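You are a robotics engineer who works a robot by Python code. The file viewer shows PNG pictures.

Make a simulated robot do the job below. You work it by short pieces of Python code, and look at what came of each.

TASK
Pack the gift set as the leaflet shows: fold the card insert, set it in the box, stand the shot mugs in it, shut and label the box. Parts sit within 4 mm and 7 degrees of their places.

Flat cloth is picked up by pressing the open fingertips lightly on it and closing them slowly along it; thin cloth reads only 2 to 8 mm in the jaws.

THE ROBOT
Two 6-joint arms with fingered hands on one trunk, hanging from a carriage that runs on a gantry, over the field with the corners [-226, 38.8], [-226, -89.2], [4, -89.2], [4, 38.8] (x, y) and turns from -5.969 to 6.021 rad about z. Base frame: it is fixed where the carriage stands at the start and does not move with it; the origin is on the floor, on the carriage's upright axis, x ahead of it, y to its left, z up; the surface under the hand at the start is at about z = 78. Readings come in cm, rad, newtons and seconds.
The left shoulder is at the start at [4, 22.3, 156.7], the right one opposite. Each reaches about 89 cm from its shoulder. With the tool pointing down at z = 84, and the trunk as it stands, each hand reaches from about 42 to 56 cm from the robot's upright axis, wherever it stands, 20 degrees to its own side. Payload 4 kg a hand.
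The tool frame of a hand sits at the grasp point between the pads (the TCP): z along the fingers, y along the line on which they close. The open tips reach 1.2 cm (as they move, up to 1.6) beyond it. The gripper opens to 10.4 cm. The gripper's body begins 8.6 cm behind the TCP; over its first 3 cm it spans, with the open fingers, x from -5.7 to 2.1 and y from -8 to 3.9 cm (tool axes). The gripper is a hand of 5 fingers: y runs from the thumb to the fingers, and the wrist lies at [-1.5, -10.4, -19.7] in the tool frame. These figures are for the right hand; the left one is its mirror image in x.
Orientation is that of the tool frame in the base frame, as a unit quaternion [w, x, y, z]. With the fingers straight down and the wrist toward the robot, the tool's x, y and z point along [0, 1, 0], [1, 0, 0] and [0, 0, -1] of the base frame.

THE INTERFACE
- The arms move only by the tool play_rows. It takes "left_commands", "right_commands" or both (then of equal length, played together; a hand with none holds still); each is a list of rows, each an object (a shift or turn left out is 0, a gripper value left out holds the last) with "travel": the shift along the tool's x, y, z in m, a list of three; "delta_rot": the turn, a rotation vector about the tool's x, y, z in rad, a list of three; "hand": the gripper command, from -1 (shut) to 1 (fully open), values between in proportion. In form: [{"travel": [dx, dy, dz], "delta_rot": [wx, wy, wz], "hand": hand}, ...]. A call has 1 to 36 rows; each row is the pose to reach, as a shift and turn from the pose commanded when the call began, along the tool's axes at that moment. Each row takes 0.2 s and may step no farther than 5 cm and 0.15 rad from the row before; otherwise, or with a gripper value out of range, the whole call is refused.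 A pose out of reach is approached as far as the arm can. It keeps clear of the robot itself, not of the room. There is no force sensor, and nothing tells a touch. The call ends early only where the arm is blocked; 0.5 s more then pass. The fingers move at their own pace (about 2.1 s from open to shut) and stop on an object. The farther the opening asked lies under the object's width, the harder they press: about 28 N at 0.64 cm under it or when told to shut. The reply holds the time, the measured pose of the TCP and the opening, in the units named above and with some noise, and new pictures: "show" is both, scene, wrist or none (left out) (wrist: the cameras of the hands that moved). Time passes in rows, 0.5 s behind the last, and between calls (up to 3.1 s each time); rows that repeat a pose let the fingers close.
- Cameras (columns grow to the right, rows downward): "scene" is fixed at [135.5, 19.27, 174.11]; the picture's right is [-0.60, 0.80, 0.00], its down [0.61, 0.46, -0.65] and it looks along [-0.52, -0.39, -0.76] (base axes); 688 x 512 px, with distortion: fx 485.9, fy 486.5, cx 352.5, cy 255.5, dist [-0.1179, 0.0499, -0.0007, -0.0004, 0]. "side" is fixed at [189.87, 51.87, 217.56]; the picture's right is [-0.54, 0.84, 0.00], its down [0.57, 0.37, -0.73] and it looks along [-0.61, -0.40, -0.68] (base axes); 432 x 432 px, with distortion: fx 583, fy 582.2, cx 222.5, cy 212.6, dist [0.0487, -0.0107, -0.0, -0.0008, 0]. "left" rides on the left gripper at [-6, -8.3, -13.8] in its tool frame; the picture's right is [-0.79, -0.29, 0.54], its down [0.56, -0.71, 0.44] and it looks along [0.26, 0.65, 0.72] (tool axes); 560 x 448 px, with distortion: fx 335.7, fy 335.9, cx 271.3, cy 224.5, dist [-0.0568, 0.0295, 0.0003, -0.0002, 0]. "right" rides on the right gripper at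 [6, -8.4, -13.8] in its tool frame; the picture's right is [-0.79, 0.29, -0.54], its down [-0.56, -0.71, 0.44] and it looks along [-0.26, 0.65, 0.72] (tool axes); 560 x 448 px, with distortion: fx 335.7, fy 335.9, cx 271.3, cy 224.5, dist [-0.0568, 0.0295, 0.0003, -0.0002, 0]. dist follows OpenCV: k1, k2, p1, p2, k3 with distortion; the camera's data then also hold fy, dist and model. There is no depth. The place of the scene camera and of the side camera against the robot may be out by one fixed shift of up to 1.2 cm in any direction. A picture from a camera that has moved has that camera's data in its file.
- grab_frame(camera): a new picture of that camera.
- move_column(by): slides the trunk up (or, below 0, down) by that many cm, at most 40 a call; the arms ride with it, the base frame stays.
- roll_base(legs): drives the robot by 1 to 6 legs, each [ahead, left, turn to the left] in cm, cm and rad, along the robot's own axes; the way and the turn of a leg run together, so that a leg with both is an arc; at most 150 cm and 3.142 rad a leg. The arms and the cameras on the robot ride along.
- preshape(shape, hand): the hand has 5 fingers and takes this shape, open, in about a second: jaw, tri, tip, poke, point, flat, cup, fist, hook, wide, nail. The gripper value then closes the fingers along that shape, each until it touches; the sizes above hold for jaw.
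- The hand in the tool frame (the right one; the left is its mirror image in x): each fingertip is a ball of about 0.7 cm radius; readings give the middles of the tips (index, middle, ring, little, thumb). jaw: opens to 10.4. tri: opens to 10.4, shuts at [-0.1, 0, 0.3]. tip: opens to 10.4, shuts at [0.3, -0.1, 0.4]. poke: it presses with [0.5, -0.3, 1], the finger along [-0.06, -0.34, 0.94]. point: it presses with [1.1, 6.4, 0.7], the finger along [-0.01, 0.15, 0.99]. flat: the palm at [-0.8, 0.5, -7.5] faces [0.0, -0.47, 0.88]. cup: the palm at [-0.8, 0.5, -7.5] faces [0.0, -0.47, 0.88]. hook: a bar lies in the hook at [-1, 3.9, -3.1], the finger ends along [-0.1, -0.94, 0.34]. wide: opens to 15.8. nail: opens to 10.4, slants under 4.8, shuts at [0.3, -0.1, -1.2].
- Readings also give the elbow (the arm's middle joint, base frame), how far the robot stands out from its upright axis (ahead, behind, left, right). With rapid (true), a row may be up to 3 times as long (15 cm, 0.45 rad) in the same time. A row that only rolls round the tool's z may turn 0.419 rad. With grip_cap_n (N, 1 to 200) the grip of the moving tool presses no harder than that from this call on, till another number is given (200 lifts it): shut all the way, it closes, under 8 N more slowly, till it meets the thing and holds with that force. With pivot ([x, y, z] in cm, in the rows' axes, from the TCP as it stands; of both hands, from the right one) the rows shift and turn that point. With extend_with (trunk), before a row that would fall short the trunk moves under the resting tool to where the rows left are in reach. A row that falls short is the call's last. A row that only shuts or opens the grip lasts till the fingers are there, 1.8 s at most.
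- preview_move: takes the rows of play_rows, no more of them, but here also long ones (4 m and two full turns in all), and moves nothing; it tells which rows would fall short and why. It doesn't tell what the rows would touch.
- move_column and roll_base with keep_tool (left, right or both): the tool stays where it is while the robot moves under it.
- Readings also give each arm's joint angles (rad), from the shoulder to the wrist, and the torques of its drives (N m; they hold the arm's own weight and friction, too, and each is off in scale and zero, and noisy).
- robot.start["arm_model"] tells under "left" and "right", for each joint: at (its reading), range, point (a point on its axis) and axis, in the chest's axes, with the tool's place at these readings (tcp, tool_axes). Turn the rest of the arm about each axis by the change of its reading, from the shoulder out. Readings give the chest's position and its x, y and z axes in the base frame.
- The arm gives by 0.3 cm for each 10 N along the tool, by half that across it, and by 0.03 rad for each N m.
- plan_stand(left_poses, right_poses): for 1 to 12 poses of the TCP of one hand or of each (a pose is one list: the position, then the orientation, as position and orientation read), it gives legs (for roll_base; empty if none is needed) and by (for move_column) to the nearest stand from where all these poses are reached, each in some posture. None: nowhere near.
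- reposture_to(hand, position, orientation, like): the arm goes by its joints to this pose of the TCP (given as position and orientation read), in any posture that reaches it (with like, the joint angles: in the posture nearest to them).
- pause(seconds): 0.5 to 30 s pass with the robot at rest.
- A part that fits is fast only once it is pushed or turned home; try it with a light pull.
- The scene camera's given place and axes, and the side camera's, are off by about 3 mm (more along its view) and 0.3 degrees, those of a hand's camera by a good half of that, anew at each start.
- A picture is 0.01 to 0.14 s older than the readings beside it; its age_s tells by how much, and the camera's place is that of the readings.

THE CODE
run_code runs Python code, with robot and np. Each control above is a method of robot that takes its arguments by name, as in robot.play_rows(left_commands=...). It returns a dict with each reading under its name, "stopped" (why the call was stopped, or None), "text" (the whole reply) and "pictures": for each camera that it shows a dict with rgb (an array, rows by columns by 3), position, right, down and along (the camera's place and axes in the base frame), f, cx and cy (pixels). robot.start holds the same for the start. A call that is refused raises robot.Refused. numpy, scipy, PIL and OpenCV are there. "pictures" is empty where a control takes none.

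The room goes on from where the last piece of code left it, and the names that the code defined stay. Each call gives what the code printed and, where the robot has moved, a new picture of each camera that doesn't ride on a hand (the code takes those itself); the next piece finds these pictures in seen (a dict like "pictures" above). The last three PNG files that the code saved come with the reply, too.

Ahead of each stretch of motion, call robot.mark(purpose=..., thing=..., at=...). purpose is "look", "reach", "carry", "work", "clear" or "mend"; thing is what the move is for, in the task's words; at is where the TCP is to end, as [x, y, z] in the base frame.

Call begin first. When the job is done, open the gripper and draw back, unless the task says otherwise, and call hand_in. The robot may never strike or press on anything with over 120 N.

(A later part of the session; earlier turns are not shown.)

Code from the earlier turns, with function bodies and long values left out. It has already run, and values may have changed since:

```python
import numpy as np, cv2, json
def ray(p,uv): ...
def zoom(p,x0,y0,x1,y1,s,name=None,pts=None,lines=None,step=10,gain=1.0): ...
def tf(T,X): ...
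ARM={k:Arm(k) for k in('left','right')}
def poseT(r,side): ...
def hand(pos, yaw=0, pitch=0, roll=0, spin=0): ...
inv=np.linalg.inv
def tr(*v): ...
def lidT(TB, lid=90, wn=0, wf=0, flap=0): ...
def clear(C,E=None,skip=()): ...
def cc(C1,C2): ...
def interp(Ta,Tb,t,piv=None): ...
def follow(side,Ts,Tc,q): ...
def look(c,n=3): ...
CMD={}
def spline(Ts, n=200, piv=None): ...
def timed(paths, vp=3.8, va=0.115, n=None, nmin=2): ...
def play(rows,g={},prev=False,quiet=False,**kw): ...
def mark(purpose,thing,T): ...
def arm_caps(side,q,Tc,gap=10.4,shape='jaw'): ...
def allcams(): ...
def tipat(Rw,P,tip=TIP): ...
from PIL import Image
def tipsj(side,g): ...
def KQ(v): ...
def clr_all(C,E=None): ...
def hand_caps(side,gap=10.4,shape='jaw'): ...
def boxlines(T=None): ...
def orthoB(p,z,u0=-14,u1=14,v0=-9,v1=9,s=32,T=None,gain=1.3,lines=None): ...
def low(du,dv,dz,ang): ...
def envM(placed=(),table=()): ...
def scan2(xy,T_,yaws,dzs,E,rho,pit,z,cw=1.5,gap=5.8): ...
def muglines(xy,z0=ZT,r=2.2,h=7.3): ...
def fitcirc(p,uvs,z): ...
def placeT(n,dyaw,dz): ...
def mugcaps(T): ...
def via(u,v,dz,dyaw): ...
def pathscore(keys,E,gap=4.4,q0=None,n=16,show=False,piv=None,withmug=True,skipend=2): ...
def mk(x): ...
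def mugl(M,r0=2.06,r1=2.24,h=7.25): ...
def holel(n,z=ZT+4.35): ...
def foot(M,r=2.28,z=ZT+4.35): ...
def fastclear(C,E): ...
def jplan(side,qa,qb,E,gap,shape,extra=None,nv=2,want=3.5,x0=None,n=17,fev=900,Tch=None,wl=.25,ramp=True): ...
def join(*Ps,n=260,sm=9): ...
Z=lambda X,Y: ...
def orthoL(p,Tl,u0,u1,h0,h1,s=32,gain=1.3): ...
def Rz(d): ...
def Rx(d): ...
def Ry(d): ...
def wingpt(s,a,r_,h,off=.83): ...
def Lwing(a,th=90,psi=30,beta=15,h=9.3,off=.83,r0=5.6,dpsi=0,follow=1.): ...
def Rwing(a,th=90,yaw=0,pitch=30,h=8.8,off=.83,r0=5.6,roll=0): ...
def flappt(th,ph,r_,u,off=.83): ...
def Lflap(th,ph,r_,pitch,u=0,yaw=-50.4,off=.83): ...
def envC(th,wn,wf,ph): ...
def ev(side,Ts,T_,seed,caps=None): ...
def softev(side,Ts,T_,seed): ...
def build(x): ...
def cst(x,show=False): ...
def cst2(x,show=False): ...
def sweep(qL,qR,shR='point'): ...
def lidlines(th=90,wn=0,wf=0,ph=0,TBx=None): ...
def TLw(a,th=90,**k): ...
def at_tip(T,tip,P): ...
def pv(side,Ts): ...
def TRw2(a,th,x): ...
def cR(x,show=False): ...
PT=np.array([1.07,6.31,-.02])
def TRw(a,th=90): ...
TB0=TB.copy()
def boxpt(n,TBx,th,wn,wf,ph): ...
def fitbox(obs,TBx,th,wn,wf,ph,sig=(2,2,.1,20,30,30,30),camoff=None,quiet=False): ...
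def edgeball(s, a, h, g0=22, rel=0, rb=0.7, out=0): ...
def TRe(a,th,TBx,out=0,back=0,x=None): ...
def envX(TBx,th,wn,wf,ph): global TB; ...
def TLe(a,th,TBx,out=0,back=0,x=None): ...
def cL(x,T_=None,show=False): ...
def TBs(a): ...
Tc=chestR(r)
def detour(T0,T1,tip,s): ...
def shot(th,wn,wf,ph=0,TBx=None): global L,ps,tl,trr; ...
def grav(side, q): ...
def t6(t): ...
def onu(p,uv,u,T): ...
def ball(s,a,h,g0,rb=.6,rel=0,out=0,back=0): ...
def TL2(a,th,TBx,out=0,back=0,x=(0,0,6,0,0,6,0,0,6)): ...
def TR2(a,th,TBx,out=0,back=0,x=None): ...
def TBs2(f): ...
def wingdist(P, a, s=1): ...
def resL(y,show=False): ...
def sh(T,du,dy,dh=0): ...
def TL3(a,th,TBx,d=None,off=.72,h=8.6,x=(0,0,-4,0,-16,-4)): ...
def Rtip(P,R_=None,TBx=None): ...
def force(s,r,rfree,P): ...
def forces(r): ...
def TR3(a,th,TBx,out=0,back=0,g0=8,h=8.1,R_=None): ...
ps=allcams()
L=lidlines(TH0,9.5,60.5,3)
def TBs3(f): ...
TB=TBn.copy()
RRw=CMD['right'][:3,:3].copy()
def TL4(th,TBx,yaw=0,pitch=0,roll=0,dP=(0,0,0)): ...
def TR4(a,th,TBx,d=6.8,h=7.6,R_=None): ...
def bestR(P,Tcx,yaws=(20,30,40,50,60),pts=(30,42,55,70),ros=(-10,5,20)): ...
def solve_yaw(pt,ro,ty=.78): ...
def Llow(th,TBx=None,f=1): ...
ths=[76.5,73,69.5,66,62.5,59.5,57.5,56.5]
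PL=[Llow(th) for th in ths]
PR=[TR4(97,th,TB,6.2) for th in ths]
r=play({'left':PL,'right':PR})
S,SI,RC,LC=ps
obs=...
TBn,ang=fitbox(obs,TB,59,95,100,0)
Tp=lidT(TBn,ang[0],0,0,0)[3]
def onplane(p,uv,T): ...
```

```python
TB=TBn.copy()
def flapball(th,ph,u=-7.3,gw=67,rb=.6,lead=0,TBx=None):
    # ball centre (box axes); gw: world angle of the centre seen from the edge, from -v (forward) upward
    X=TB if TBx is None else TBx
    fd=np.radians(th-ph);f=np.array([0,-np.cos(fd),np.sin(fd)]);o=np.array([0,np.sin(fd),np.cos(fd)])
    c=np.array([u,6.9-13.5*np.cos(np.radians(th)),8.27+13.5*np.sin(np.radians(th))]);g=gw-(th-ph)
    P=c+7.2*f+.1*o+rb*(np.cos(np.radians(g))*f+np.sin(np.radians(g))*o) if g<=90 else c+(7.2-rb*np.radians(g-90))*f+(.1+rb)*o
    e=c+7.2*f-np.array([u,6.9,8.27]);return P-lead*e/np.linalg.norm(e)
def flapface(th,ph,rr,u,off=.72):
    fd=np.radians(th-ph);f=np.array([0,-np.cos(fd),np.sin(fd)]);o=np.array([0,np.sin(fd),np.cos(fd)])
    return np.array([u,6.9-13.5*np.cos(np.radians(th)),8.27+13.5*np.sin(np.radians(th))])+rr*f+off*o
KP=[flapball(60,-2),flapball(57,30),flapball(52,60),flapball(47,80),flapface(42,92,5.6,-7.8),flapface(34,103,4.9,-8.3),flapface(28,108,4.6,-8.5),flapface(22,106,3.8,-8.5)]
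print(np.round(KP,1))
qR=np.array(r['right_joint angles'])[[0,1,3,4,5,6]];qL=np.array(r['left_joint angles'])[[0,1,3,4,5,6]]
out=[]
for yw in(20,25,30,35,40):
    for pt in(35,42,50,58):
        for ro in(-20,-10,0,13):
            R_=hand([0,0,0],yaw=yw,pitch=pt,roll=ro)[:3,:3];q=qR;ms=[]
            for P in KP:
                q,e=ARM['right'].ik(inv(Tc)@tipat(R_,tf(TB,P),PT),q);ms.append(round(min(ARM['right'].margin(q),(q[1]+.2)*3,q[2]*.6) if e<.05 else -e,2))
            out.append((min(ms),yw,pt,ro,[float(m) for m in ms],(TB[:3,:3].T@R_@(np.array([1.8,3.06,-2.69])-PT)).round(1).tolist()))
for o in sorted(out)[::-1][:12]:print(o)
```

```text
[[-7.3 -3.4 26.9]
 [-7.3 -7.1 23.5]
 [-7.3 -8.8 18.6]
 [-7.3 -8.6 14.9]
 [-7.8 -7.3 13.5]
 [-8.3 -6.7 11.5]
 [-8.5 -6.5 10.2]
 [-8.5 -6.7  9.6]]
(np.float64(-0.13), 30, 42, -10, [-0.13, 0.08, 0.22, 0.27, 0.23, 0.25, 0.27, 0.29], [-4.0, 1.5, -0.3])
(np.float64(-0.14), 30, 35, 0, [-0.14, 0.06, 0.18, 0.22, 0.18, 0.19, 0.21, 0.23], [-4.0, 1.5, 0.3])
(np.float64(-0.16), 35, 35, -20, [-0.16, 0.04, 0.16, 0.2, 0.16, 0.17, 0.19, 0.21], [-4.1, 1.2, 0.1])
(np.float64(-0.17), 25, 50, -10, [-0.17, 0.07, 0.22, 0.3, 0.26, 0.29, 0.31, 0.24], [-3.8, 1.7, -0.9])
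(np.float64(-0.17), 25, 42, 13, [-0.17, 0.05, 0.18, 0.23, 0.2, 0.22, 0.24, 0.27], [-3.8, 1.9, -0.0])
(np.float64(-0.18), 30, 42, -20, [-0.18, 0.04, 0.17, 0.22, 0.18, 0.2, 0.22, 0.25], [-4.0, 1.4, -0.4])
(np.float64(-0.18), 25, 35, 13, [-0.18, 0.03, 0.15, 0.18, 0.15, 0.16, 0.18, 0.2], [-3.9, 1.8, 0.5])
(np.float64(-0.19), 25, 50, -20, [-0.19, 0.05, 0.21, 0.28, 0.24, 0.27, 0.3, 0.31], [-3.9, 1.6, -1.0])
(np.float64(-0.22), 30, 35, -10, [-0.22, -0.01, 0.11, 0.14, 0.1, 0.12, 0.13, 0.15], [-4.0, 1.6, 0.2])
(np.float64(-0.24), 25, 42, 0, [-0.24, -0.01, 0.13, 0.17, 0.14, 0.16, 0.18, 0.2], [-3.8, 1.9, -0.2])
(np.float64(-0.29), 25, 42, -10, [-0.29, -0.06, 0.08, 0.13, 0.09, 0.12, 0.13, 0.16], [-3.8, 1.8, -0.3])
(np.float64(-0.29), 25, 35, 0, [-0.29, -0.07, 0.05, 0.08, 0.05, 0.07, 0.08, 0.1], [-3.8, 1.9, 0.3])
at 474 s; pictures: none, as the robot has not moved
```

```python
def RO(ph):
    k=np.array([[-5,41,50,8],[30,35,46,3],[60,30,44,0],[110,28,46,-3]],float);return hand([0,0,0],*[np.interp(ph,k[:,0],k[:,i]) for i in(1,2,3)])[:3,:3]
p0=tf(inv(TB)@CMD['right'],PT);pS=flapball(60,-2,lead=-.7);print(p0,pS)
WP=[p0,p0+[-1.6,-.05,.4],[-14.3,-3,15],[-14.3,-4.2,21],[-12.4,-4.6,26.5],[-9.2,-4.3,28.4],pS]
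Ra=np.eye(4);Ra[:3,:3]=RRw;Rb=np.eye(4);Rb[:3,:3]=RO(-2)
Ts=[tipat(interp(Ra,Rb,t)[:3,:3],tf(TB,p),PT) for p,t in zip(WP,(0,.03,.2,.5,.8,.95,1))]
path=spline(Ts,80);Q=follow('right',path,Tc,qR);print(Q[:,1].min(),Q[:,2].min(),Q[-1].round(2))
E=envX(TB,59.5,92,100,0);CL=arm_caps('left',qL,Tc,10.4,'jaw')
print([ (clear(arm_caps('right',q,Tc,0,'point'),E)[0],cc(arm_caps('right',q,Tc,0,'point'),CL)) for q in Q[8::10]])
rows=timed({'right':path},vp=3.5);print(len(rows['right']))
q=Q[-1]
for P,ph in zip(KP,(-2,30,60,80,92,103,108,108)):
    q,e=ARM['right'].ik(inv(Tc)@tipat(RO(ph),tf(TB,P),PT),q);print(ph,q.round(2),round(e,2))
if Q[:,1].min()>-.17:
    mark('reach','box flap',path[-1])
    r=play(rows);forces(r)
    ps=allcams();ps[0]=look('scene',8);S,SI,RC,LC=ps
    trr=tf(poseT(r,'right'),PT);L=lidlines(60,92,100,-2)
    a=zoom(S,298,160,348,215,13,None,step=5,gain=1.2);b=zoom(S,298,160,348,215,13,None,step=5,gain=1.2,pts=[trr],lines=L);Image.fromarray(np.hstack([a,b])).save('a.png')
    zoom(RC,60,100,400,448,3,'b.png',step=20,lines=L,pts=[trr])
    zoom(LC,0,0,560,448,2,'c.png',step=20,lines=L,pts=[trr])
```

```text
[-11.03  -2.31  11.16] [-7.3  -3.72 27.53]
-0.111704411674966 0.8184380926161128 [ 0.98 -0.11  0.92  1.24 -1.07 -1.01]
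[((1.1, 'f0', 'wingN2'), (14.6, 'f0', 'th')), ((2.3, 'f0', 'wingN1'), (15.3, 'f0', 'th')), ((2.9, 'f0', 'wingN0'), (15.7, 'f0', 'th')), ((4.0, 'f0', 'flap'), (16.2, 'f0', 'th')), ((2.7, 'f0', 'flap'), (16.7, 'f0', 'th')), ((1.2, 'f0', 'flap'), (17.0, 'f0', 'wristA')), ((1.5, 'f0', 'flap'), (15.0, 'f0', 'wristA')), ((0.6, 'TH', 'flap'), (13.2, 'f0', 'wristA'))]
9
-2 [ 0.97 -0.12  0.94  1.24 -1.07 -1.02] 0.01
30 [ 1.04 -0.1   0.76  1.21 -0.97 -1.16] 0.01
60 [ 1.04 -0.1   0.62  1.22 -0.84 -1.3 ] 0.0
80 [ 1.19 -0.08  0.21  1.51 -0.78 -1.69] 0.38
92 [ 1.2  -0.08  0.12  1.6  -0.78 -1.82] 0.0
103 [ 1.16 -0.07  0.14  1.64 -0.78 -1.88] 0.0
108 [ 1.09 -0.07  0.22  1.62 -0.78 -1.86] 0.0
108 [ 0.98 -0.08  0.45  1.5  -0.77 -1.7 ] 0.64
t 476.2 stopped None base [3.5, -11.78, -0.369] chest [3.62, -12.08, 119.89]
right [74.15, -36.42, 100.85] [0.122, 0.403, 0.812, 0.405] gap 0.0 q [ 0.98 -0.12  0.94  1.23 -1.07 -1.  ]
right meas-cmd [-0.22  0.19  0.14] [-0.18 -0.11  0.14]
left dt [ 0.01 -1.07 -1.04  0.5  -0.11 -0.08] F on thing (box axes) [-1.3 -1.4 -1.3]
right dt [-0.03  0.42  0.55 -0.29  0.22  0.03] F on thing (box axes) [-0.5 -1.2 -0.2]
[[-1.0, 4.96, 0.52], [0.97, 5.87, 0.44]] [1.2, 6.28, 0.03] []
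at 482 s; pictures: scene, side, a.png, b.png, c.png
```

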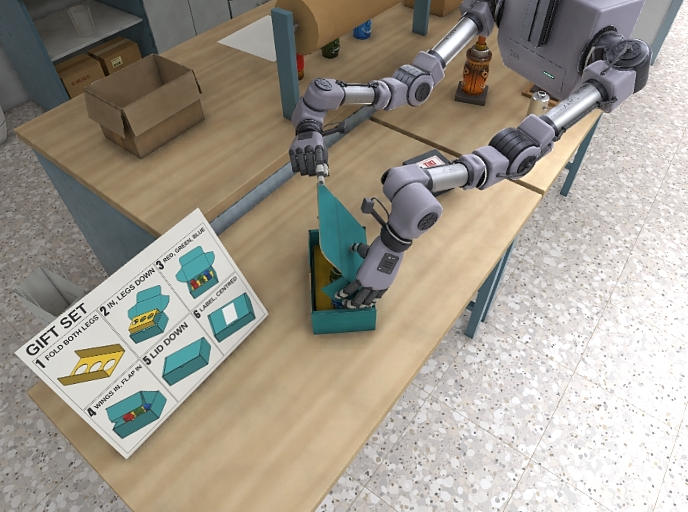

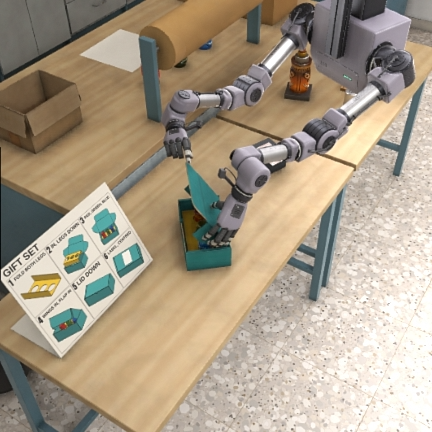

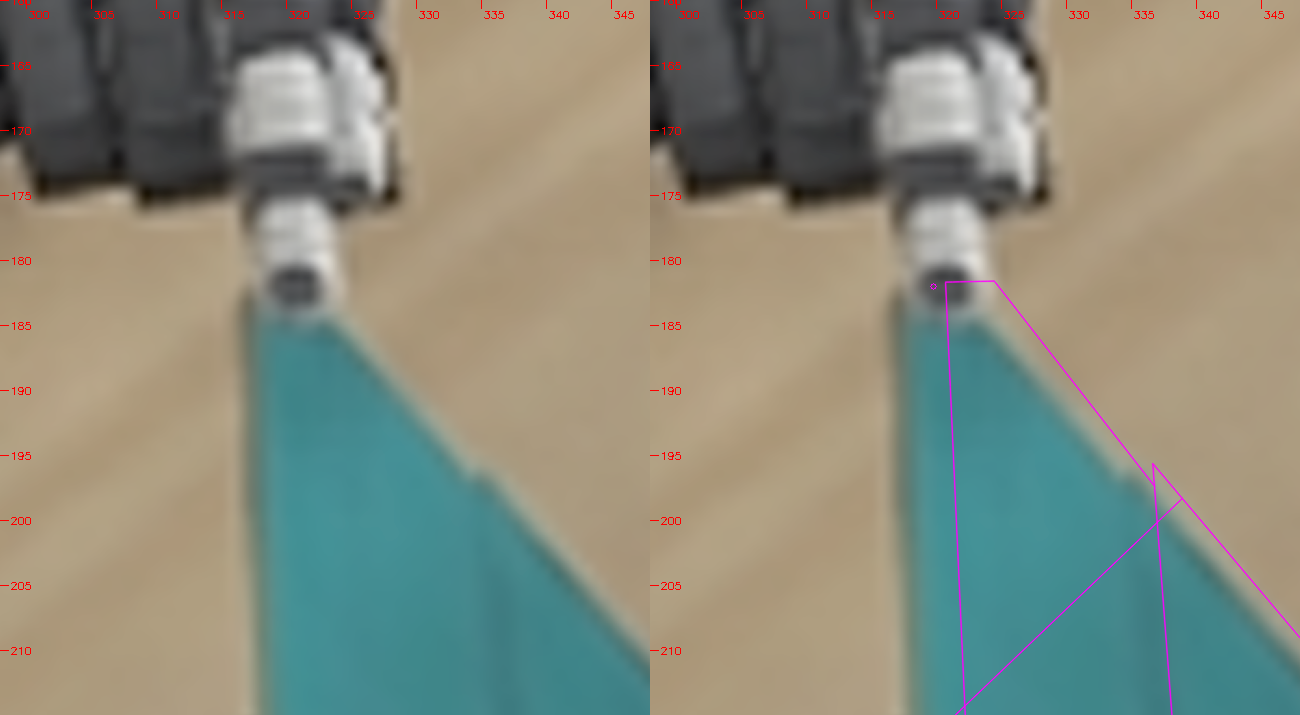

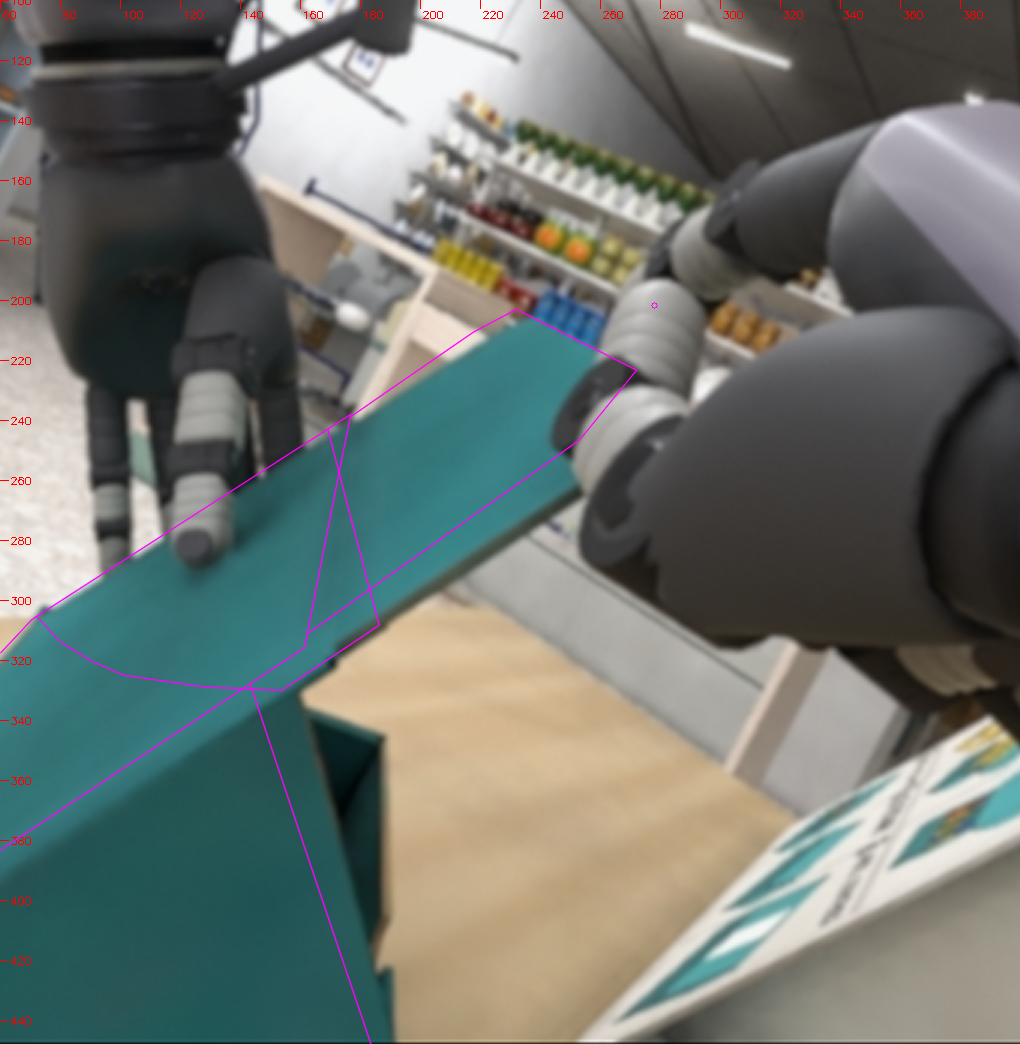

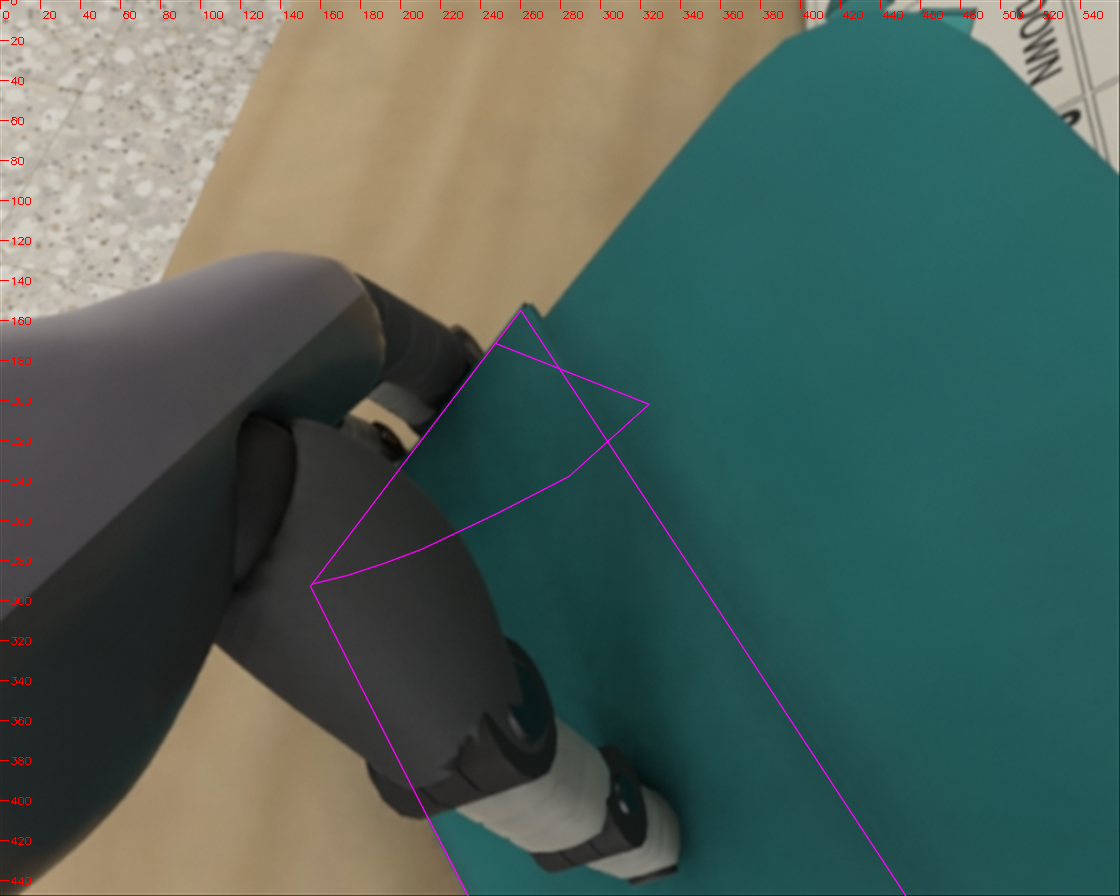

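```python
zoom(S,300,170,385,345,6.5,'a.png',step=5,gain=1.2)
zoom(RC,140,190,290,350,7,'b.png',step=5,gain=1.1)
```

```text
at 482 s; pictures: a.png, b.png
```

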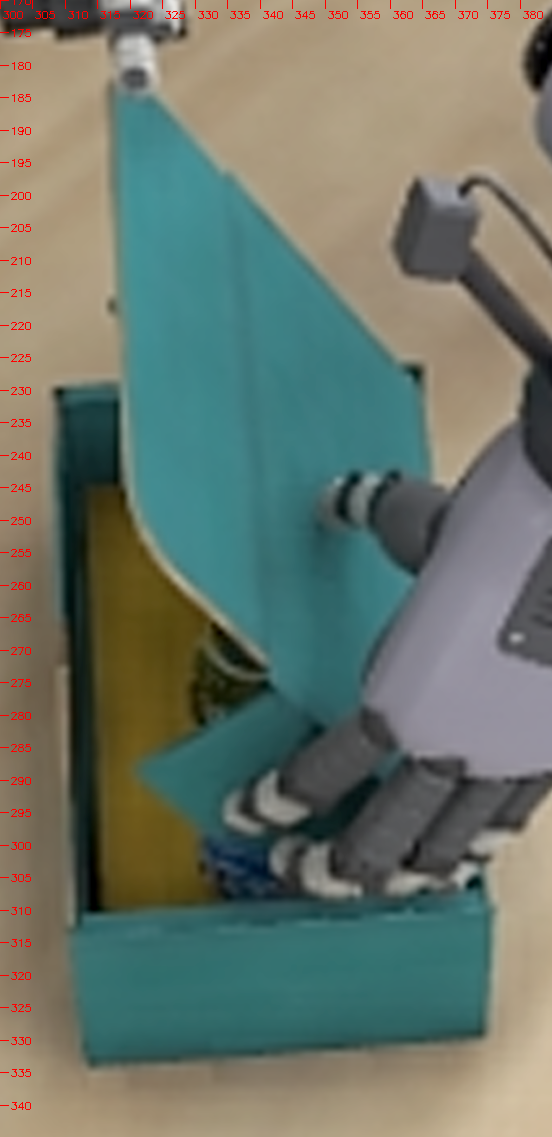

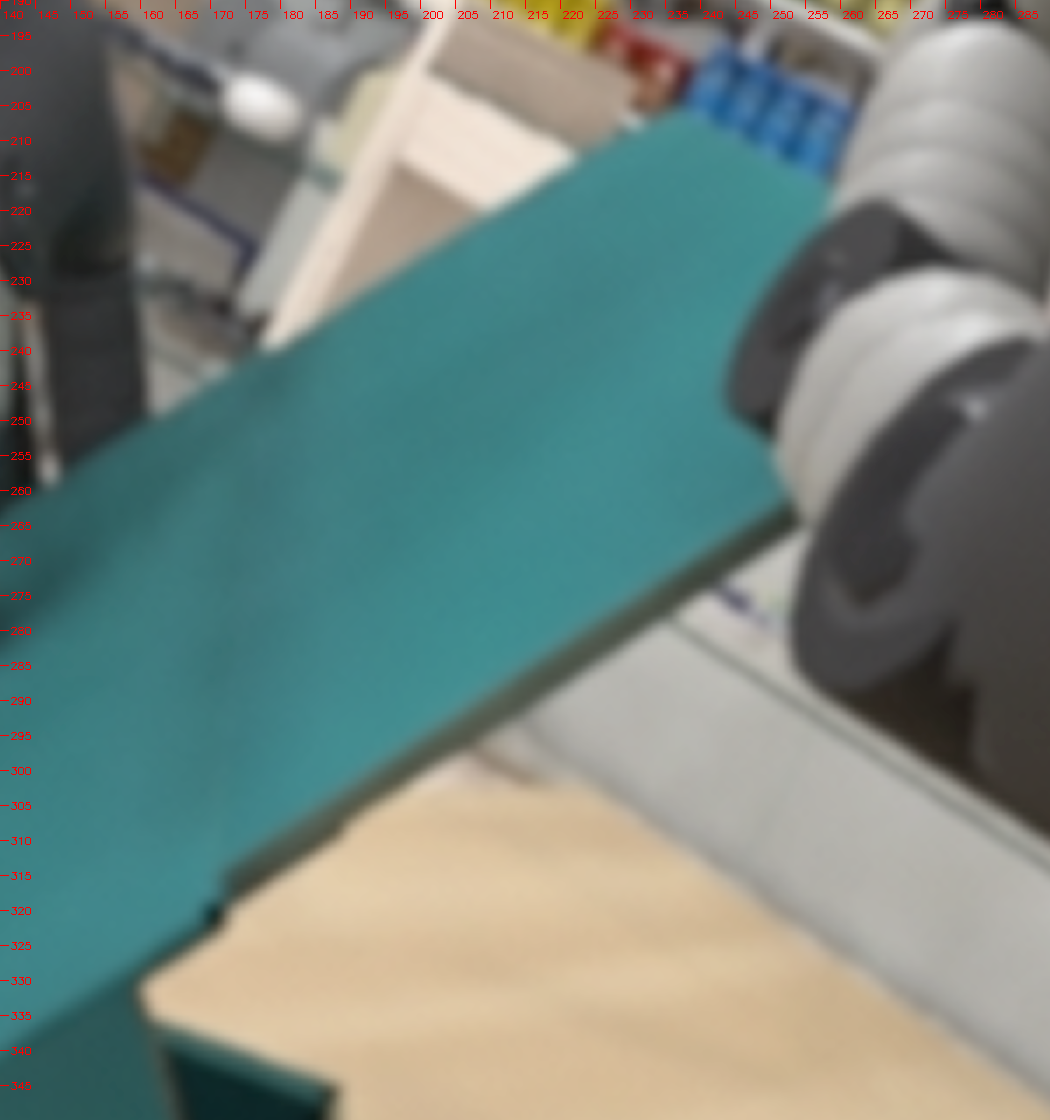

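```python
obs=[(S,('B',[-12.35,-6.95,8.23]),(308.2,229.8)),(S,('B',[12.35,-6.95,0]),(313.4,333.9)),(S,('B',[12.35,6.95,0]),(374.8,329.6)),(S,('B',[12.35,-6.95,8.23]),(311,313.6)),(S,('B',[-12.35,6.95,8.23]),(365.2,226)),
(S,('L',[10.7,0,13.5]),(341.5,273.3)),(S,('L',[-11.28,0,13.5]),(334.7,196.3)),(RC,('L',[-11.28,0,13.5]),(171,320.5)),(RC,('L',[-11.28,0,12.5]),(158.5,330)),(RC,('B',[12.35,-6.95,8.23]),(188.5,345)),(LC,('L',[11.28,0,13.5]),(263.5,152))]
TBn,ang=fitbox(obs,TB,58,92,100,0);print(inv(TB0)@TBn)
def lineplanes(L1,L2,T,us):
    pl=[]
    for p,a,b in(L1,L2):
        n=np.cross(ray(p,a),ray(p,b));n=T[:3,:3].T@n;o=tf(inv(T),np.array(p['position']));pl.append((n,n@o))
    return [np.r_[u,np.linalg.solve([n[1:] for n,_ in pl],[c-n[0]*u for n,c in pl])] for u in us]
print('edge',np.round(lineplanes((S,(317.5,190),(320.3,243)),(RC,(240,207.3),(259,217)),TBn,[-7.3,0,7]),2))
print('ball FK',tf(inv(TBn),trr).round(2),'cmd',tf(inv(TBn)@CMD['right'],PT).round(2),'scene',onu(S,(320.7,181.7),-7.4,TBn).round(2),'rc',onu(RC,(275.5,200),-7.4,TBn).round(2))
for uv in[(176,315.3),(210,292.3),(250,265.5)]:print('side edge',onu(RC,uv,-10.7,TBn).round(2))
print(flapball(ang[0],0,rb=0))
```

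```text
res [ 0.4 -0.1  0.3  0.2 -0.5  0.2  0.3  0.5 -1.1  0.8 -0.5 -2.3  0.2  0.3  1.2 -0.6 -2.4  0.6 -0.4  0.2  0.1 -0. ] 
d [ 0.15 -0.06  0.01] angles [ 58.3  92.  100.    0. ] cam offs (box axes) [[-0.06, 0.07, 0.06], [0.06, -0.1, 0.16], [0.01, 0.02, -0.01]]
[[ 1.   -0.03  0.   -1.29]
 [ 0.03  1.    0.   -2.49]
 [ 0.    0.    1.    0.  ]
 [ 0.    0.    0.    1.  ]]
edge [[-7.3  -3.86 26.3 ]
 [ 0.   -3.85 26.3 ]
 [ 7.   -3.85 26.3 ]]
ball FK [-7.52 -3.27 27.67] cmd [-7.48 -3.59 27.53] scene [-7.4  -3.08 27.85] rc [-7.4  -3.11 27.69]
side edge [-10.7   -0.42  19.97]
side edge [-10.7   -1.43  21.73]
side edge [-10.7   -2.65  23.84]
[-7.3  -3.89 25.94]
at 482 s; pictures: none, as the robot has not moved
```

```python
TB=TBn.copy();FL=7.35;OFF=np.array([0,-.46,-.1])
def flapball(th,ph,u=-7.3,gw=67,rb=.6,lead=0):
    fd=np.radians(th-ph);f=np.array([0,-np.cos(fd),np.sin(fd)]);o=np.array([0,np.sin(fd),np.cos(fd)])
    c=np.array([u,6.9-13.5*np.cos(np.radians(th)),8.27+13.5*np.sin(np.radians(th))]);g=gw-(th-ph)
    P=c+FL*f+.1*o+rb*(np.cos(np.radians(g))*f+np.sin(np.radians(g))*o) if g<=90 else c+(FL-rb*np.radians(g-90))*f+(.1+rb)*o
    e=c+FL*f-np.array([u,6.9,8.27]);return P-lead*e/np.linalg.norm(e)
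def RO(ph):
    k=np.array([[-2,41,50,8],[30,36,45,0],[60,31,42,-7],[110,30,42,-10]],float);return hand([0,0,0],*[np.interp(ph,k[:,0],k[:,i]) for i in(1,2,3)])[:3,:3]
def RF(P,ph,TBx=None):return tipat(RO(ph),tf(TB if TBx is None else TBx,P+OFF),PT)
qR=np.array(r['right_joint angles'])[[0,1,3,4,5,6]];q=qR
for P,ph in zip([flapball(58.3,-2),flapball(57,15),flapball(56,35),flapball(52,60),flapball(47,80)]+KP[4:],(-2,15,35,60,80,92,103,108,108)):
    q,e=ARM['right'].ik(inv(Tc)@RF(P,ph),q,it=80);print(ph,P.round(1),q.round(2),round(e,2))
seq=[(58.3,-2,-.55),(58.3,-2,-.15),(58.3,-2,.15),(58.3,-1,.4),(58.2,3,.55),(58,8,.6),(57.6,14,.6),(57.2,21,.55),(56.6,28,.45),(56,35,.4)]
PR=[RF(flapball(th,ph,lead=l),ph) for th,ph,l in seq]
Q=follow('right',PR,Tc,qR);print(Q[:,1].min(),Q[:,2].min())
if Q[:,1].min()>-.17:
    mark('work','box flap',PR[-1])
    r=play({'right':PR});forces(r)
    ps=allcams();ps[0]=look('scene',4);S,SI,RC,LC=ps
    trr=tf(poseT(r,'right'),PT);L=lidlines(56,92,100,35)
    a=zoom(S,285,160,385,345,5.5,None,step=10,gain=1.2);b=zoom(S,285,160,385,345,5.5,None,step=10,gain=1.2,pts=[trr],lines=L);Image.fromarray(np.hstack([a,b])).save('a.png')
    zoom(RC,60,100,400,448,3,'b.png',step=20,lines=L,pts=[trr])
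```

```text
-2 [-7.3 -4.  26.7] [ 1.05 -0.1   0.78  1.31 -1.06 -1.11] 0.01
15 [-7.3 -6.1 25.1] [ 1.12 -0.08  0.61  1.31 -1.01 -1.24] 0.01
35 [-7.3 -7.7 22.7] [ 1.16 -0.09  0.5   1.28 -0.93 -1.36] 0.01
60 [-7.3 -8.9 18.5] [ 1.15 -0.1   0.44  1.25 -0.82 -1.49] 0.0
80 [-7.3 -8.8 14.8] [ 1.14 -0.09  0.35  1.34 -0.77 -1.63] 1.55
92 [-7.8 -7.3 13.5] [ 1.19 -0.09  0.19  1.46 -0.77 -1.8 ] 0.0
103 [-8.3 -6.7 11.5] [ 1.17 -0.08  0.18  1.5  -0.76 -1.87] 0.0
108 [-8.5 -6.5 10.2] [ 1.1  -0.09  0.27  1.46 -0.76 -1.84] 0.01
108 [-8.5 -6.7  9.6] [ 1.06 -0.09  0.35  1.42 -0.76 -1.78] 0.63
-0.09674365194331226 0.5593924393017558
t 484.6 stopped None base [3.5, -11.78, -0.369] chest [3.62, -12.07, 119.89]
right [77.03, -40.22, 96.17] [0.186, 0.422, 0.822, 0.335] gap 0.0 q [ 1.1  -0.09  0.61  1.25 -0.94 -1.31]
right meas-cmd [-0.15  0.04  0.12] [ 0.18 -0.52 -0.05]
left dt [ 1.65 -1.56  0.26  0.61 -0.13 -0.07] F on thing (box axes) [-3.4  0.7  2. ]
right dt [-1.14  0.93 -1.04 -0.79  0.25 -0.01] F on thing (box axes) [ 0.3 -1.9 -2.9]
[[-1.01, 5.11, 0.47], [0.97, 5.87, 0.44]] [1.18, 6.42, -0.01] []
at 485 s; pictures: scene, side, a.png, b.png
```

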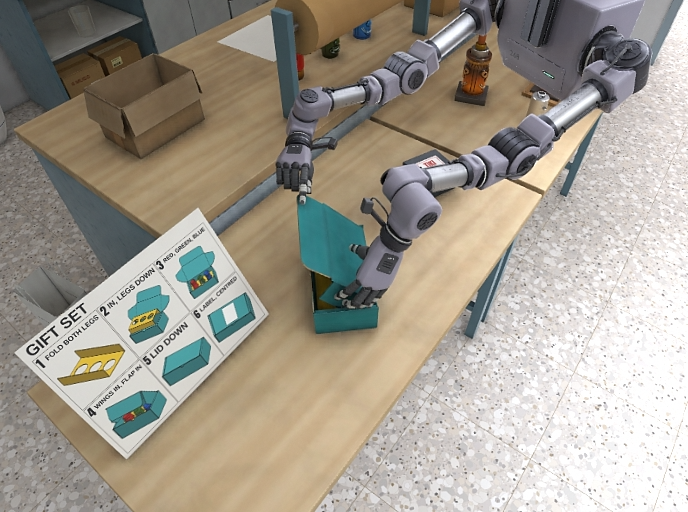

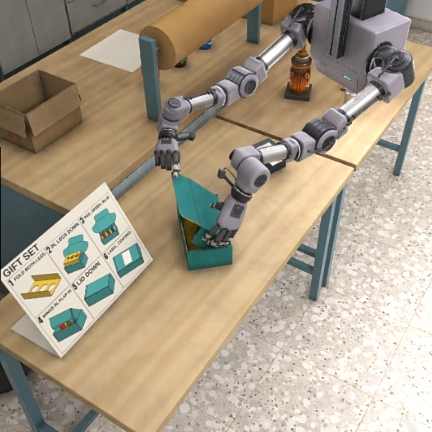

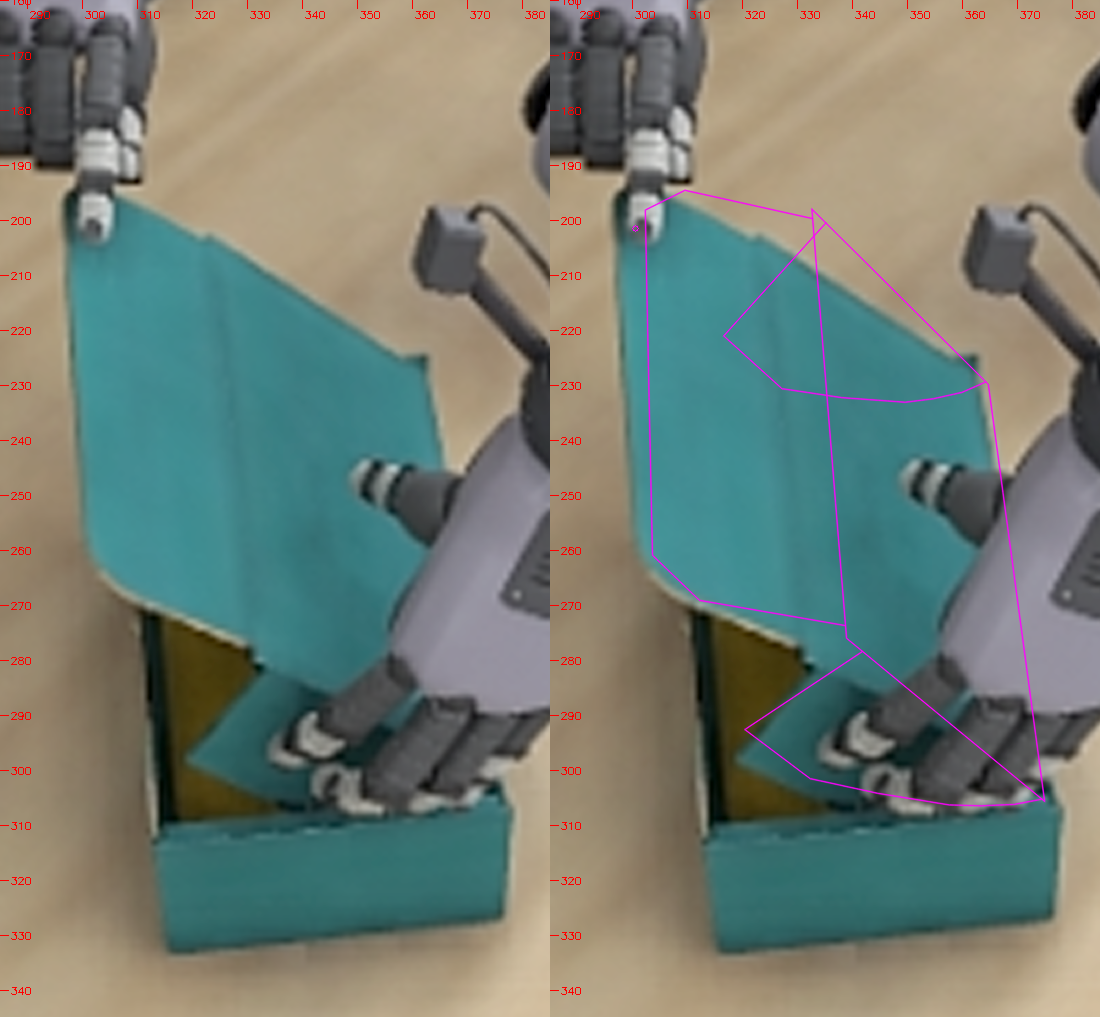

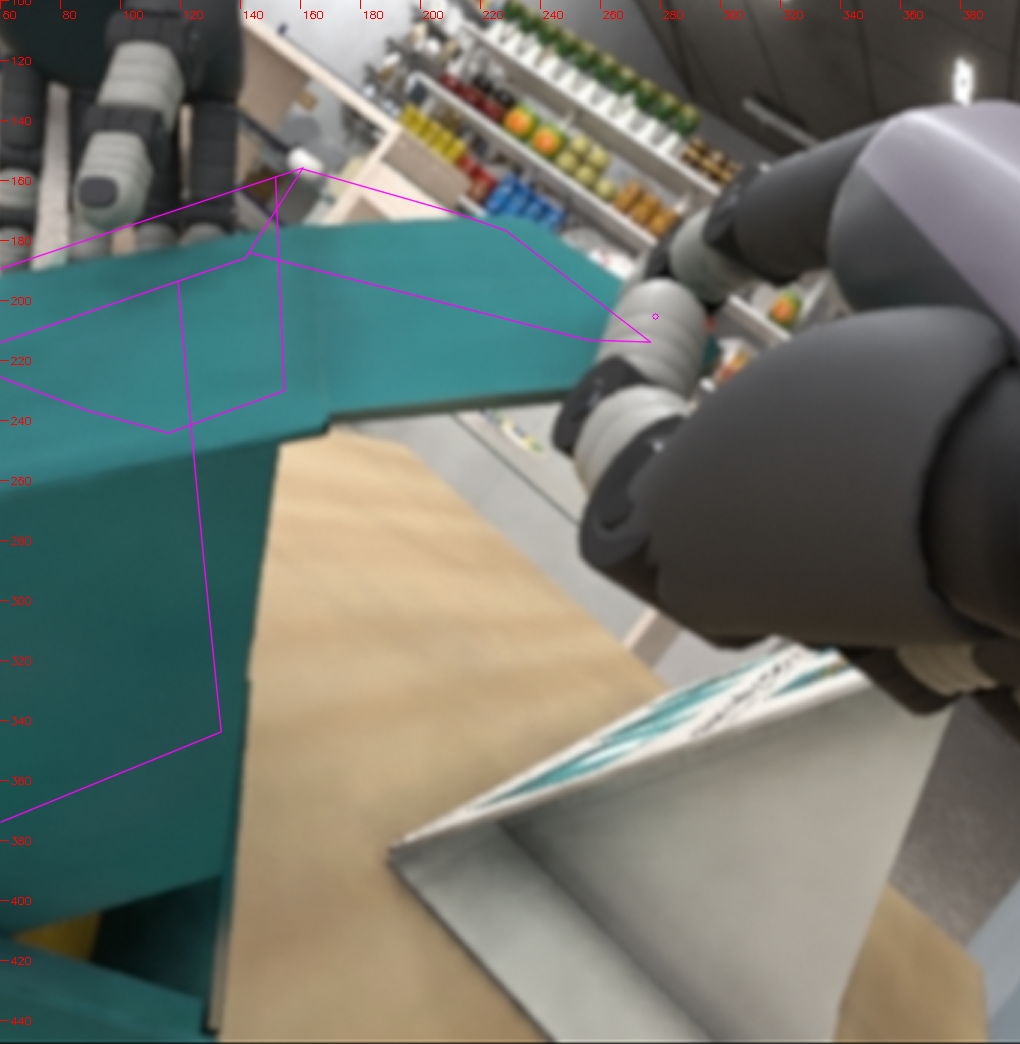

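```python
obs=[(S,('B',[12.35,-6.95,0]),(315.6,333.3)),(S,('B',[12.35,6.95,0]),(376.5,327)),(S,('B',[12.35,-6.95,8.23]),(313,313)),(S,('B',[-12.35,6.95,8.23]),(362.8,224.4)),(S,('B',[12.35,6.95,8.23]),(378,306.7)),
(S,('L',[10.7,0,13.5]),(330.5,277.6)),(S,('L',[-11.28,0,13.5]),(322.6,202.7)),(RC,('L',[-11.28,0,13.5]),(169,243)),(RC,('L',[-11.28,0,12.5]),(153,247)),(S,('F',[18.48,0,10.05]),(318.6,298.3))]
TBn,ang=fitbox(obs,TB,46,92,100,6);print(inv(TB0)@TBn)
print('edge',np.round(lineplanes((S,(297,205),(300.5,252)),(RC,(235,173),(263,190)),TBn,[-7.3,0,7]),2))
print('ball FK',tf(inv(TBn),trr).round(2))
for uv in[(175,238.3),(210,234.8),(245,231.8)]:print('side edge',onu(RC,uv,-10.7,TBn).round(2))
TB=TBn.copy()
qL=np.array(r['left_joint angles'])[[0,1,3,4,5,6]]
```

```text
res [-0.3 -0.2 -0.8  0.2  0.3  0.  -0.3  0.5 -0.9  0.1  0.7  0.1 -0.3 -0.2  0.6  0.1 -3.4  0.3  2.5  0. ] 
d [-0.43  0.03  0.04] angles [44.8 92.  98.9  6. ] cam offs (box axes) [[-0.04, 0.04, 0.06], [0.04, -0.04, 0.26]]
[[ 1.   -0.07  0.   -1.72]
 [ 0.07  1.    0.   -2.48]
 [ 0.    0.    1.    0.  ]
 [ 0.    0.    0.    1.  ]]
edge [[-7.3  -8.3  22.92]
 [ 0.   -8.24 22.87]
 [ 7.   -8.17 22.81]]
ball FK [-7.26 -7.52 22.52]
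side edge [-10.7   -2.88  18.23]
side edge [-10.7   -4.15  19.29]
side edge [-10.7   -5.5   20.38]
at 485 s; pictures: none, as the robot has not moved
```

```python
def Lface(th,ph,rr,u,yaw,pitch,roll=0,gap=10.4,off=.72,TBx=None):
    X=TB if TBx is None else TBx;tp=tipsj('left',gap)[:3]
    P=tf(X,flapface(th,ph,rr,u,off));fd=np.radians(th-ph);o=X[:3,:3]@np.array([0,np.sin(fd),np.cos(fd)])
    T=tipat(hand([0,0,0],yaw=yaw,pitch=pitch,roll=roll)[:3,:3],P,tp[1]);d=(tf(T,tp)-P)@o;return tr(*(o*-d.min()))@T
def lidclear(T,th,ph,gap,skip=('f0','f1','f2','f3')):
    E={k:v for k,v in envX(TB,th,92,92,ph).items() if k in('lid','flap','front','wallN','wallF','back')};C=[(tf(T,a),tf(T,b),rr,n) for a,b,rr,n in hand_caps('left',gap,'jaw')]
    o=clr_all(C,E);return [x for x in o if x[1] not in skip][0],[x for x in o if x[1] in skip and x[2]!='flap'][0]
print(envX(TB,50,92,92,0).keys())
KL=[(52,0,6.2),(52,25,6.1),(50,50,5.8),(47,75,5.3),(38,98,4.8),(30,108,4.5),(23,107,3.6)]
for th,ph,rr in KL:
    out=[]
    for yw in(-25,-40,-55):
        for pt in(-20,-10,0,10,20,30,40):
            for ro in(-15,0,15):
                T=Lface(th,ph,rr,-4,yw,pt,ro);q,e=ARM['left'].ik(inv(Tc)@T,qL,it=60)
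                if e<.05:
                    c=lidclear(T,th,ph,10.4)
                    if c[0][0]>.3:out.append((round(float(min(ARM['left'].margin(q),(q[1]+.2)*3,q[2]*.6)),2),yw,pt,ro,c[0][0],c[1][0]))
    print(th,ph,len(out),sorted(out)[::-1][:7])
```

```text
dict_keys(['table', 'counter', 'roll', 'front', 'back', 'wallN', 'wallF', 'printer', 'tiki', 'tiki2', 'leaflet', 'leaflet2', 'lid', 'flap', 'wingN0', 'wingN1', 'wingN2', 'wingF0', 'wingF1', 'wingF2', 'post', 'post2', 'mugs'])
52 0 44 [(0.34, -55, 40, -15, 3.2, 5.2), (0.34, -55, 30, -15, 5.1, 5.4), (0.34, -55, 20, -15, 6.9, 5.4), (0.33, -55, 10, -15, 8.4, 5.5), (0.32, -55, 0, -15, 8.2, 5.5), (0.31, -55, 40, 0, 2.5, 5.2), (0.24, -55, 30, 0, 4.4, 5.3)]
52 25 38 [(0.33, -55, 40, -15, 0.6, 4.8), (0.33, -55, 30, -15, 2.5, 5.2), (0.33, -55, 20, -15, 4.2, 5.4), (0.32, -55, 10, -15, 5.7, 5.4), (0.27, -55, 0, -15, 7.0, 5.4), (0.22, -55, 30, 0, 1.8, 5.0), (0.15, -55, 20, 0, 3.6, 5.0)]
50 50 26 [(0.32, -55, 20, -15, 1.7, 4.7), (0.31, -55, 10, -15, 3.3, 4.8), (0.15, -55, 20, 0, 1.2, 4.4), (0.09, -40, 0, -15, 4.5, 4.4), (0.09, -55, 10, 0, 2.9, 4.6), (0.05, -40, 10, -15, 3.0, 4.0), (0.04, -55, 0, 0, 4.3, 4.6)]
47 75 18 [(0.32, -55, 10, -15, 1.7, 3.5), (0.1, -40, 0, -15, 3.1, 3.3), (0.1, -55, 10, 0, 1.5, 3.4), (0.06, -40, 10, -15, 1.6, 2.6), (0.05, -55, 0, 0, 3.0, 3.7), (-0.04, -25, -10, -15, 3.8, 2.6), (-0.15, -25, 0, -15, 2.4, 2.2)]
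38 98 11 [(0.11, -40, 0, -15, 1.7, 1.2), (0.05, -55, 0, 0, 1.6, 1.9), (-0.03, -25, -10, -15, 2.6, 1.0), (-0.14, -25, 0, -15, 1.1, 0.3), (-0.18, -40, 0, 0, 1.6, 1.2), (-0.22, -55, 0, 15, 1.4, 1.5), (-0.27, -55, -10, 15, 2.9, 2.4)]
30 108 5 [(0.12, -40, 0, -15, 0.7, -0.3), (0.06, -55, 0, 0, 0.5, 0.5), (-0.17, -40, 0, 0, 0.5, -0.1), (-0.26, -55, -10, 15, 2.0, 0.9), (-0.4, -40, -10, 15, 1.9, 0.5)]
23 107 2 [(-0.25, -55, -10, 15, 1.6, 0.6), (-0.39, -40, -10, 15, 1.6, -0.1)]
at 485 s; pictures: none, as the robot has not moved
```

```python
for c in hand_caps('left',10.4,'jaw'):print(c[3],np.round(c[0],2),np.round(c[1],2),c[2])
```

```text
f0 [-1.3  2.6 -9.3] [-1.2  5.5 -4.5] 1.0
f0 [-1.2  5.5 -4.5] [-1.1  5.8  0.3] 0.75
f1 [ 0.8  2.8 -9.4] [ 0.9   5.65 -4.5 ] 1.0
f1 [ 0.9   5.65 -4.5 ] [1.  5.9 0.4] 0.75
f2 [ 2.9  2.5 -9.5] [ 3.    5.5  -4.75] 1.0
f2 [ 3.    5.5  -4.75] [3.1 5.9 0. ] 0.75
f3 [ 4.8  2.  -9.8] [ 5.15  5.05 -5.8 ] 1.0
f3 [ 5.15  5.05 -5.8 ] [ 5.5  5.5 -1.8] 0.75
th [ -0.6  -3.6 -11.5] [-0.3 -5.4 -5. ] 1.6
th [-0.3 -5.4 -5. ] [-0.  -6.   0.2] 0.85
palm [ -0.3   1.6 -10. ] [  0.36  -5.   -13.  ] 2.2
palm [  1.6   1.6 -10. ] [  1.5  -5.  -13. ] 2.2
palm [  3.6   1.6 -10. ] [  2.7  -5.  -13. ] 2.2
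flange [  1.5  -6.3 -14.2] [  1.5  -7.1 -15.3] 3.6
cam [ -6.   -8.6 -14.2] [ -1  -7 -15] 0.6
cam [ -6.2  -8.9 -14.3] [ -6.5  -9.5 -15. ] 1.6
at 485 s; pictures: none, as the robot has not moved
```

```python
FC=np.array([.9,7.9,-3.4])
def edgeP(th,ph,u):
    fd=np.radians(th-ph);return np.array([u,6.9-13.5*np.cos(np.radians(th))-FL*np.cos(fd),8.27+13.5*np.sin(np.radians(th))+FL*np.sin(fd)])
def mg(side,q):return float(min(ARM[side].margin(q),(q[1]+.2)*3,q[2]*.6))
KF=[(45,6,12),(46,30,8),(47,55,2),(48,80,-6)]
for u in(-2,1,4):
    out=[]
    for yw in(-40,-46,-52,-58,-64):
        for ro in(-15,-7,0):
            q=qL;ms=[]
            for th,ph,pt in KF:
                T=tipat(hand([0,0,0],yaw=yw,pitch=pt,roll=ro)[:3,:3],tf(TB,edgeP(th,ph,u)),FC);q,e=ARM['left'].ik(inv(Tc)@T,q,it=80);ms.append(round(mg('left',q) if e<.05 else -e,2))
            out.append((min(ms),yw,ro,ms))
    print('flat u',u,sorted(out)[::-1][:4])
KJ=[(55,45,4.9),(46,72,4.8),(38,95,4.7),(31,108,4.5),(24,107,3.8)]
for gap in(10.4,7):
  for u in(0,3,6):
    print('jaw gap',gap,'u',u)
    for th,ph,rr in KJ[2:]:
        out=[]
        for yw in(-35,-45,-55,-65):
            for pt in(-20,-14,-8,-2,5):
                for ro in(-20,-10,0):
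                    T=Lface(th,ph,rr,u,yw,pt,ro,gap);q,e=ARM['left'].ik(inv(Tc)@T,qL,it=60)
                    if e<.05:
                        c=lidclear(T,th,ph,gap)
                        if c[0][0]>-.1 and c[1][0]>-.1:out.append((round(mg('left',q),2),yw,pt,ro,c[0][0],c[1][0]))
        print('  ',th,ph,len(out),sorted(out)[::-1][:4])
```

```text
flat u -2 [(0.12, -46, -7, [0.13, 0.12, 0.13, 0.14]), (0.12, -52, 0, [0.17, 0.15, 0.13, 0.12]), (0.1, -40, -15, [0.1, 0.11, 0.14, 0.19]), (0.03, -46, 0, [0.04, 0.03, 0.03, 0.03])]
flat u 1 [(0.07, -40, 0, [0.08, 0.07, 0.08, 0.09]), (np.float64(-0.37), -40, -7, [0.17, 0.17, 0.18, np.float64(-0.37)]), (np.float64(-0.76), -46, 0, [0.21, 0.19, 0.18, np.float64(-0.76)]), (np.float64(-1.01), -46, -7, [0.3, 0.28, 0.22, np.float64(-1.01)])]
flat u 4 [(np.float64(-1.29), -40, 0, [0.25, 0.23, 0.23, np.float64(-1.29)]), (np.float64(-1.54), -46, 0, [0.32, 0.32, np.float64(-0.4), np.float64(-1.54)]), (np.float64(-2.23), -40, -15, [0.34, 0.34, np.float64(-0.81), np.float64(-2.23)]), (np.float64(-3.57), -58, 0, [0.35, np.float64(-2.8), np.float64(-2.83), np.float64(-3.57)])]
jaw gap 10.4 u 0
   38 95 10 [(0.3, -35, 5, -20, 0.9, 0.5), (0.3, -45, 5, -10, 1.1, 1.2), (0.29, -55, 5, 0, 0.9, 1.7), (0.27, -45, 5, -20, 1.2, 1.0)]
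   31 108 1 [(0.11, -45, -2, 0, 1.2, 0.4)]
   24 107 0 []
jaw gap 10.4 u 3
   38 95 7 [(0.34, -35, 5, -20, 0.9, 0.5), (0.28, -35, 5, -10, 0.8, 0.7), (0.28, -45, 5, 0, 0.9, 1.4), (0.28, -45, 5, -10, 1.1, 1.2)]
   31 108 0 []
   24 107 0 []
jaw gap 10.4 u 6
   38 95 3 [(0.28, -35, 5, -10, 0.8, 0.7), (0.27, -45, 5, 0, 0.9, 1.4), (0.26, -35, 5, 0, 0.7, 0.8)]
   31 108 0 []
   24 107 0 []
jaw gap 7 u 0
   38 95 0 []
   31 108 0 []
   24 107 0 []
jaw gap 7 u 3
   38 95 0 []
   31 108 0 []
   24 107 0 []
jaw gap 7 u 6
   38 95 0 []
   31 108 0 []
   24 107 0 []
at 485 s; pictures: none, as the robot has not moved
```

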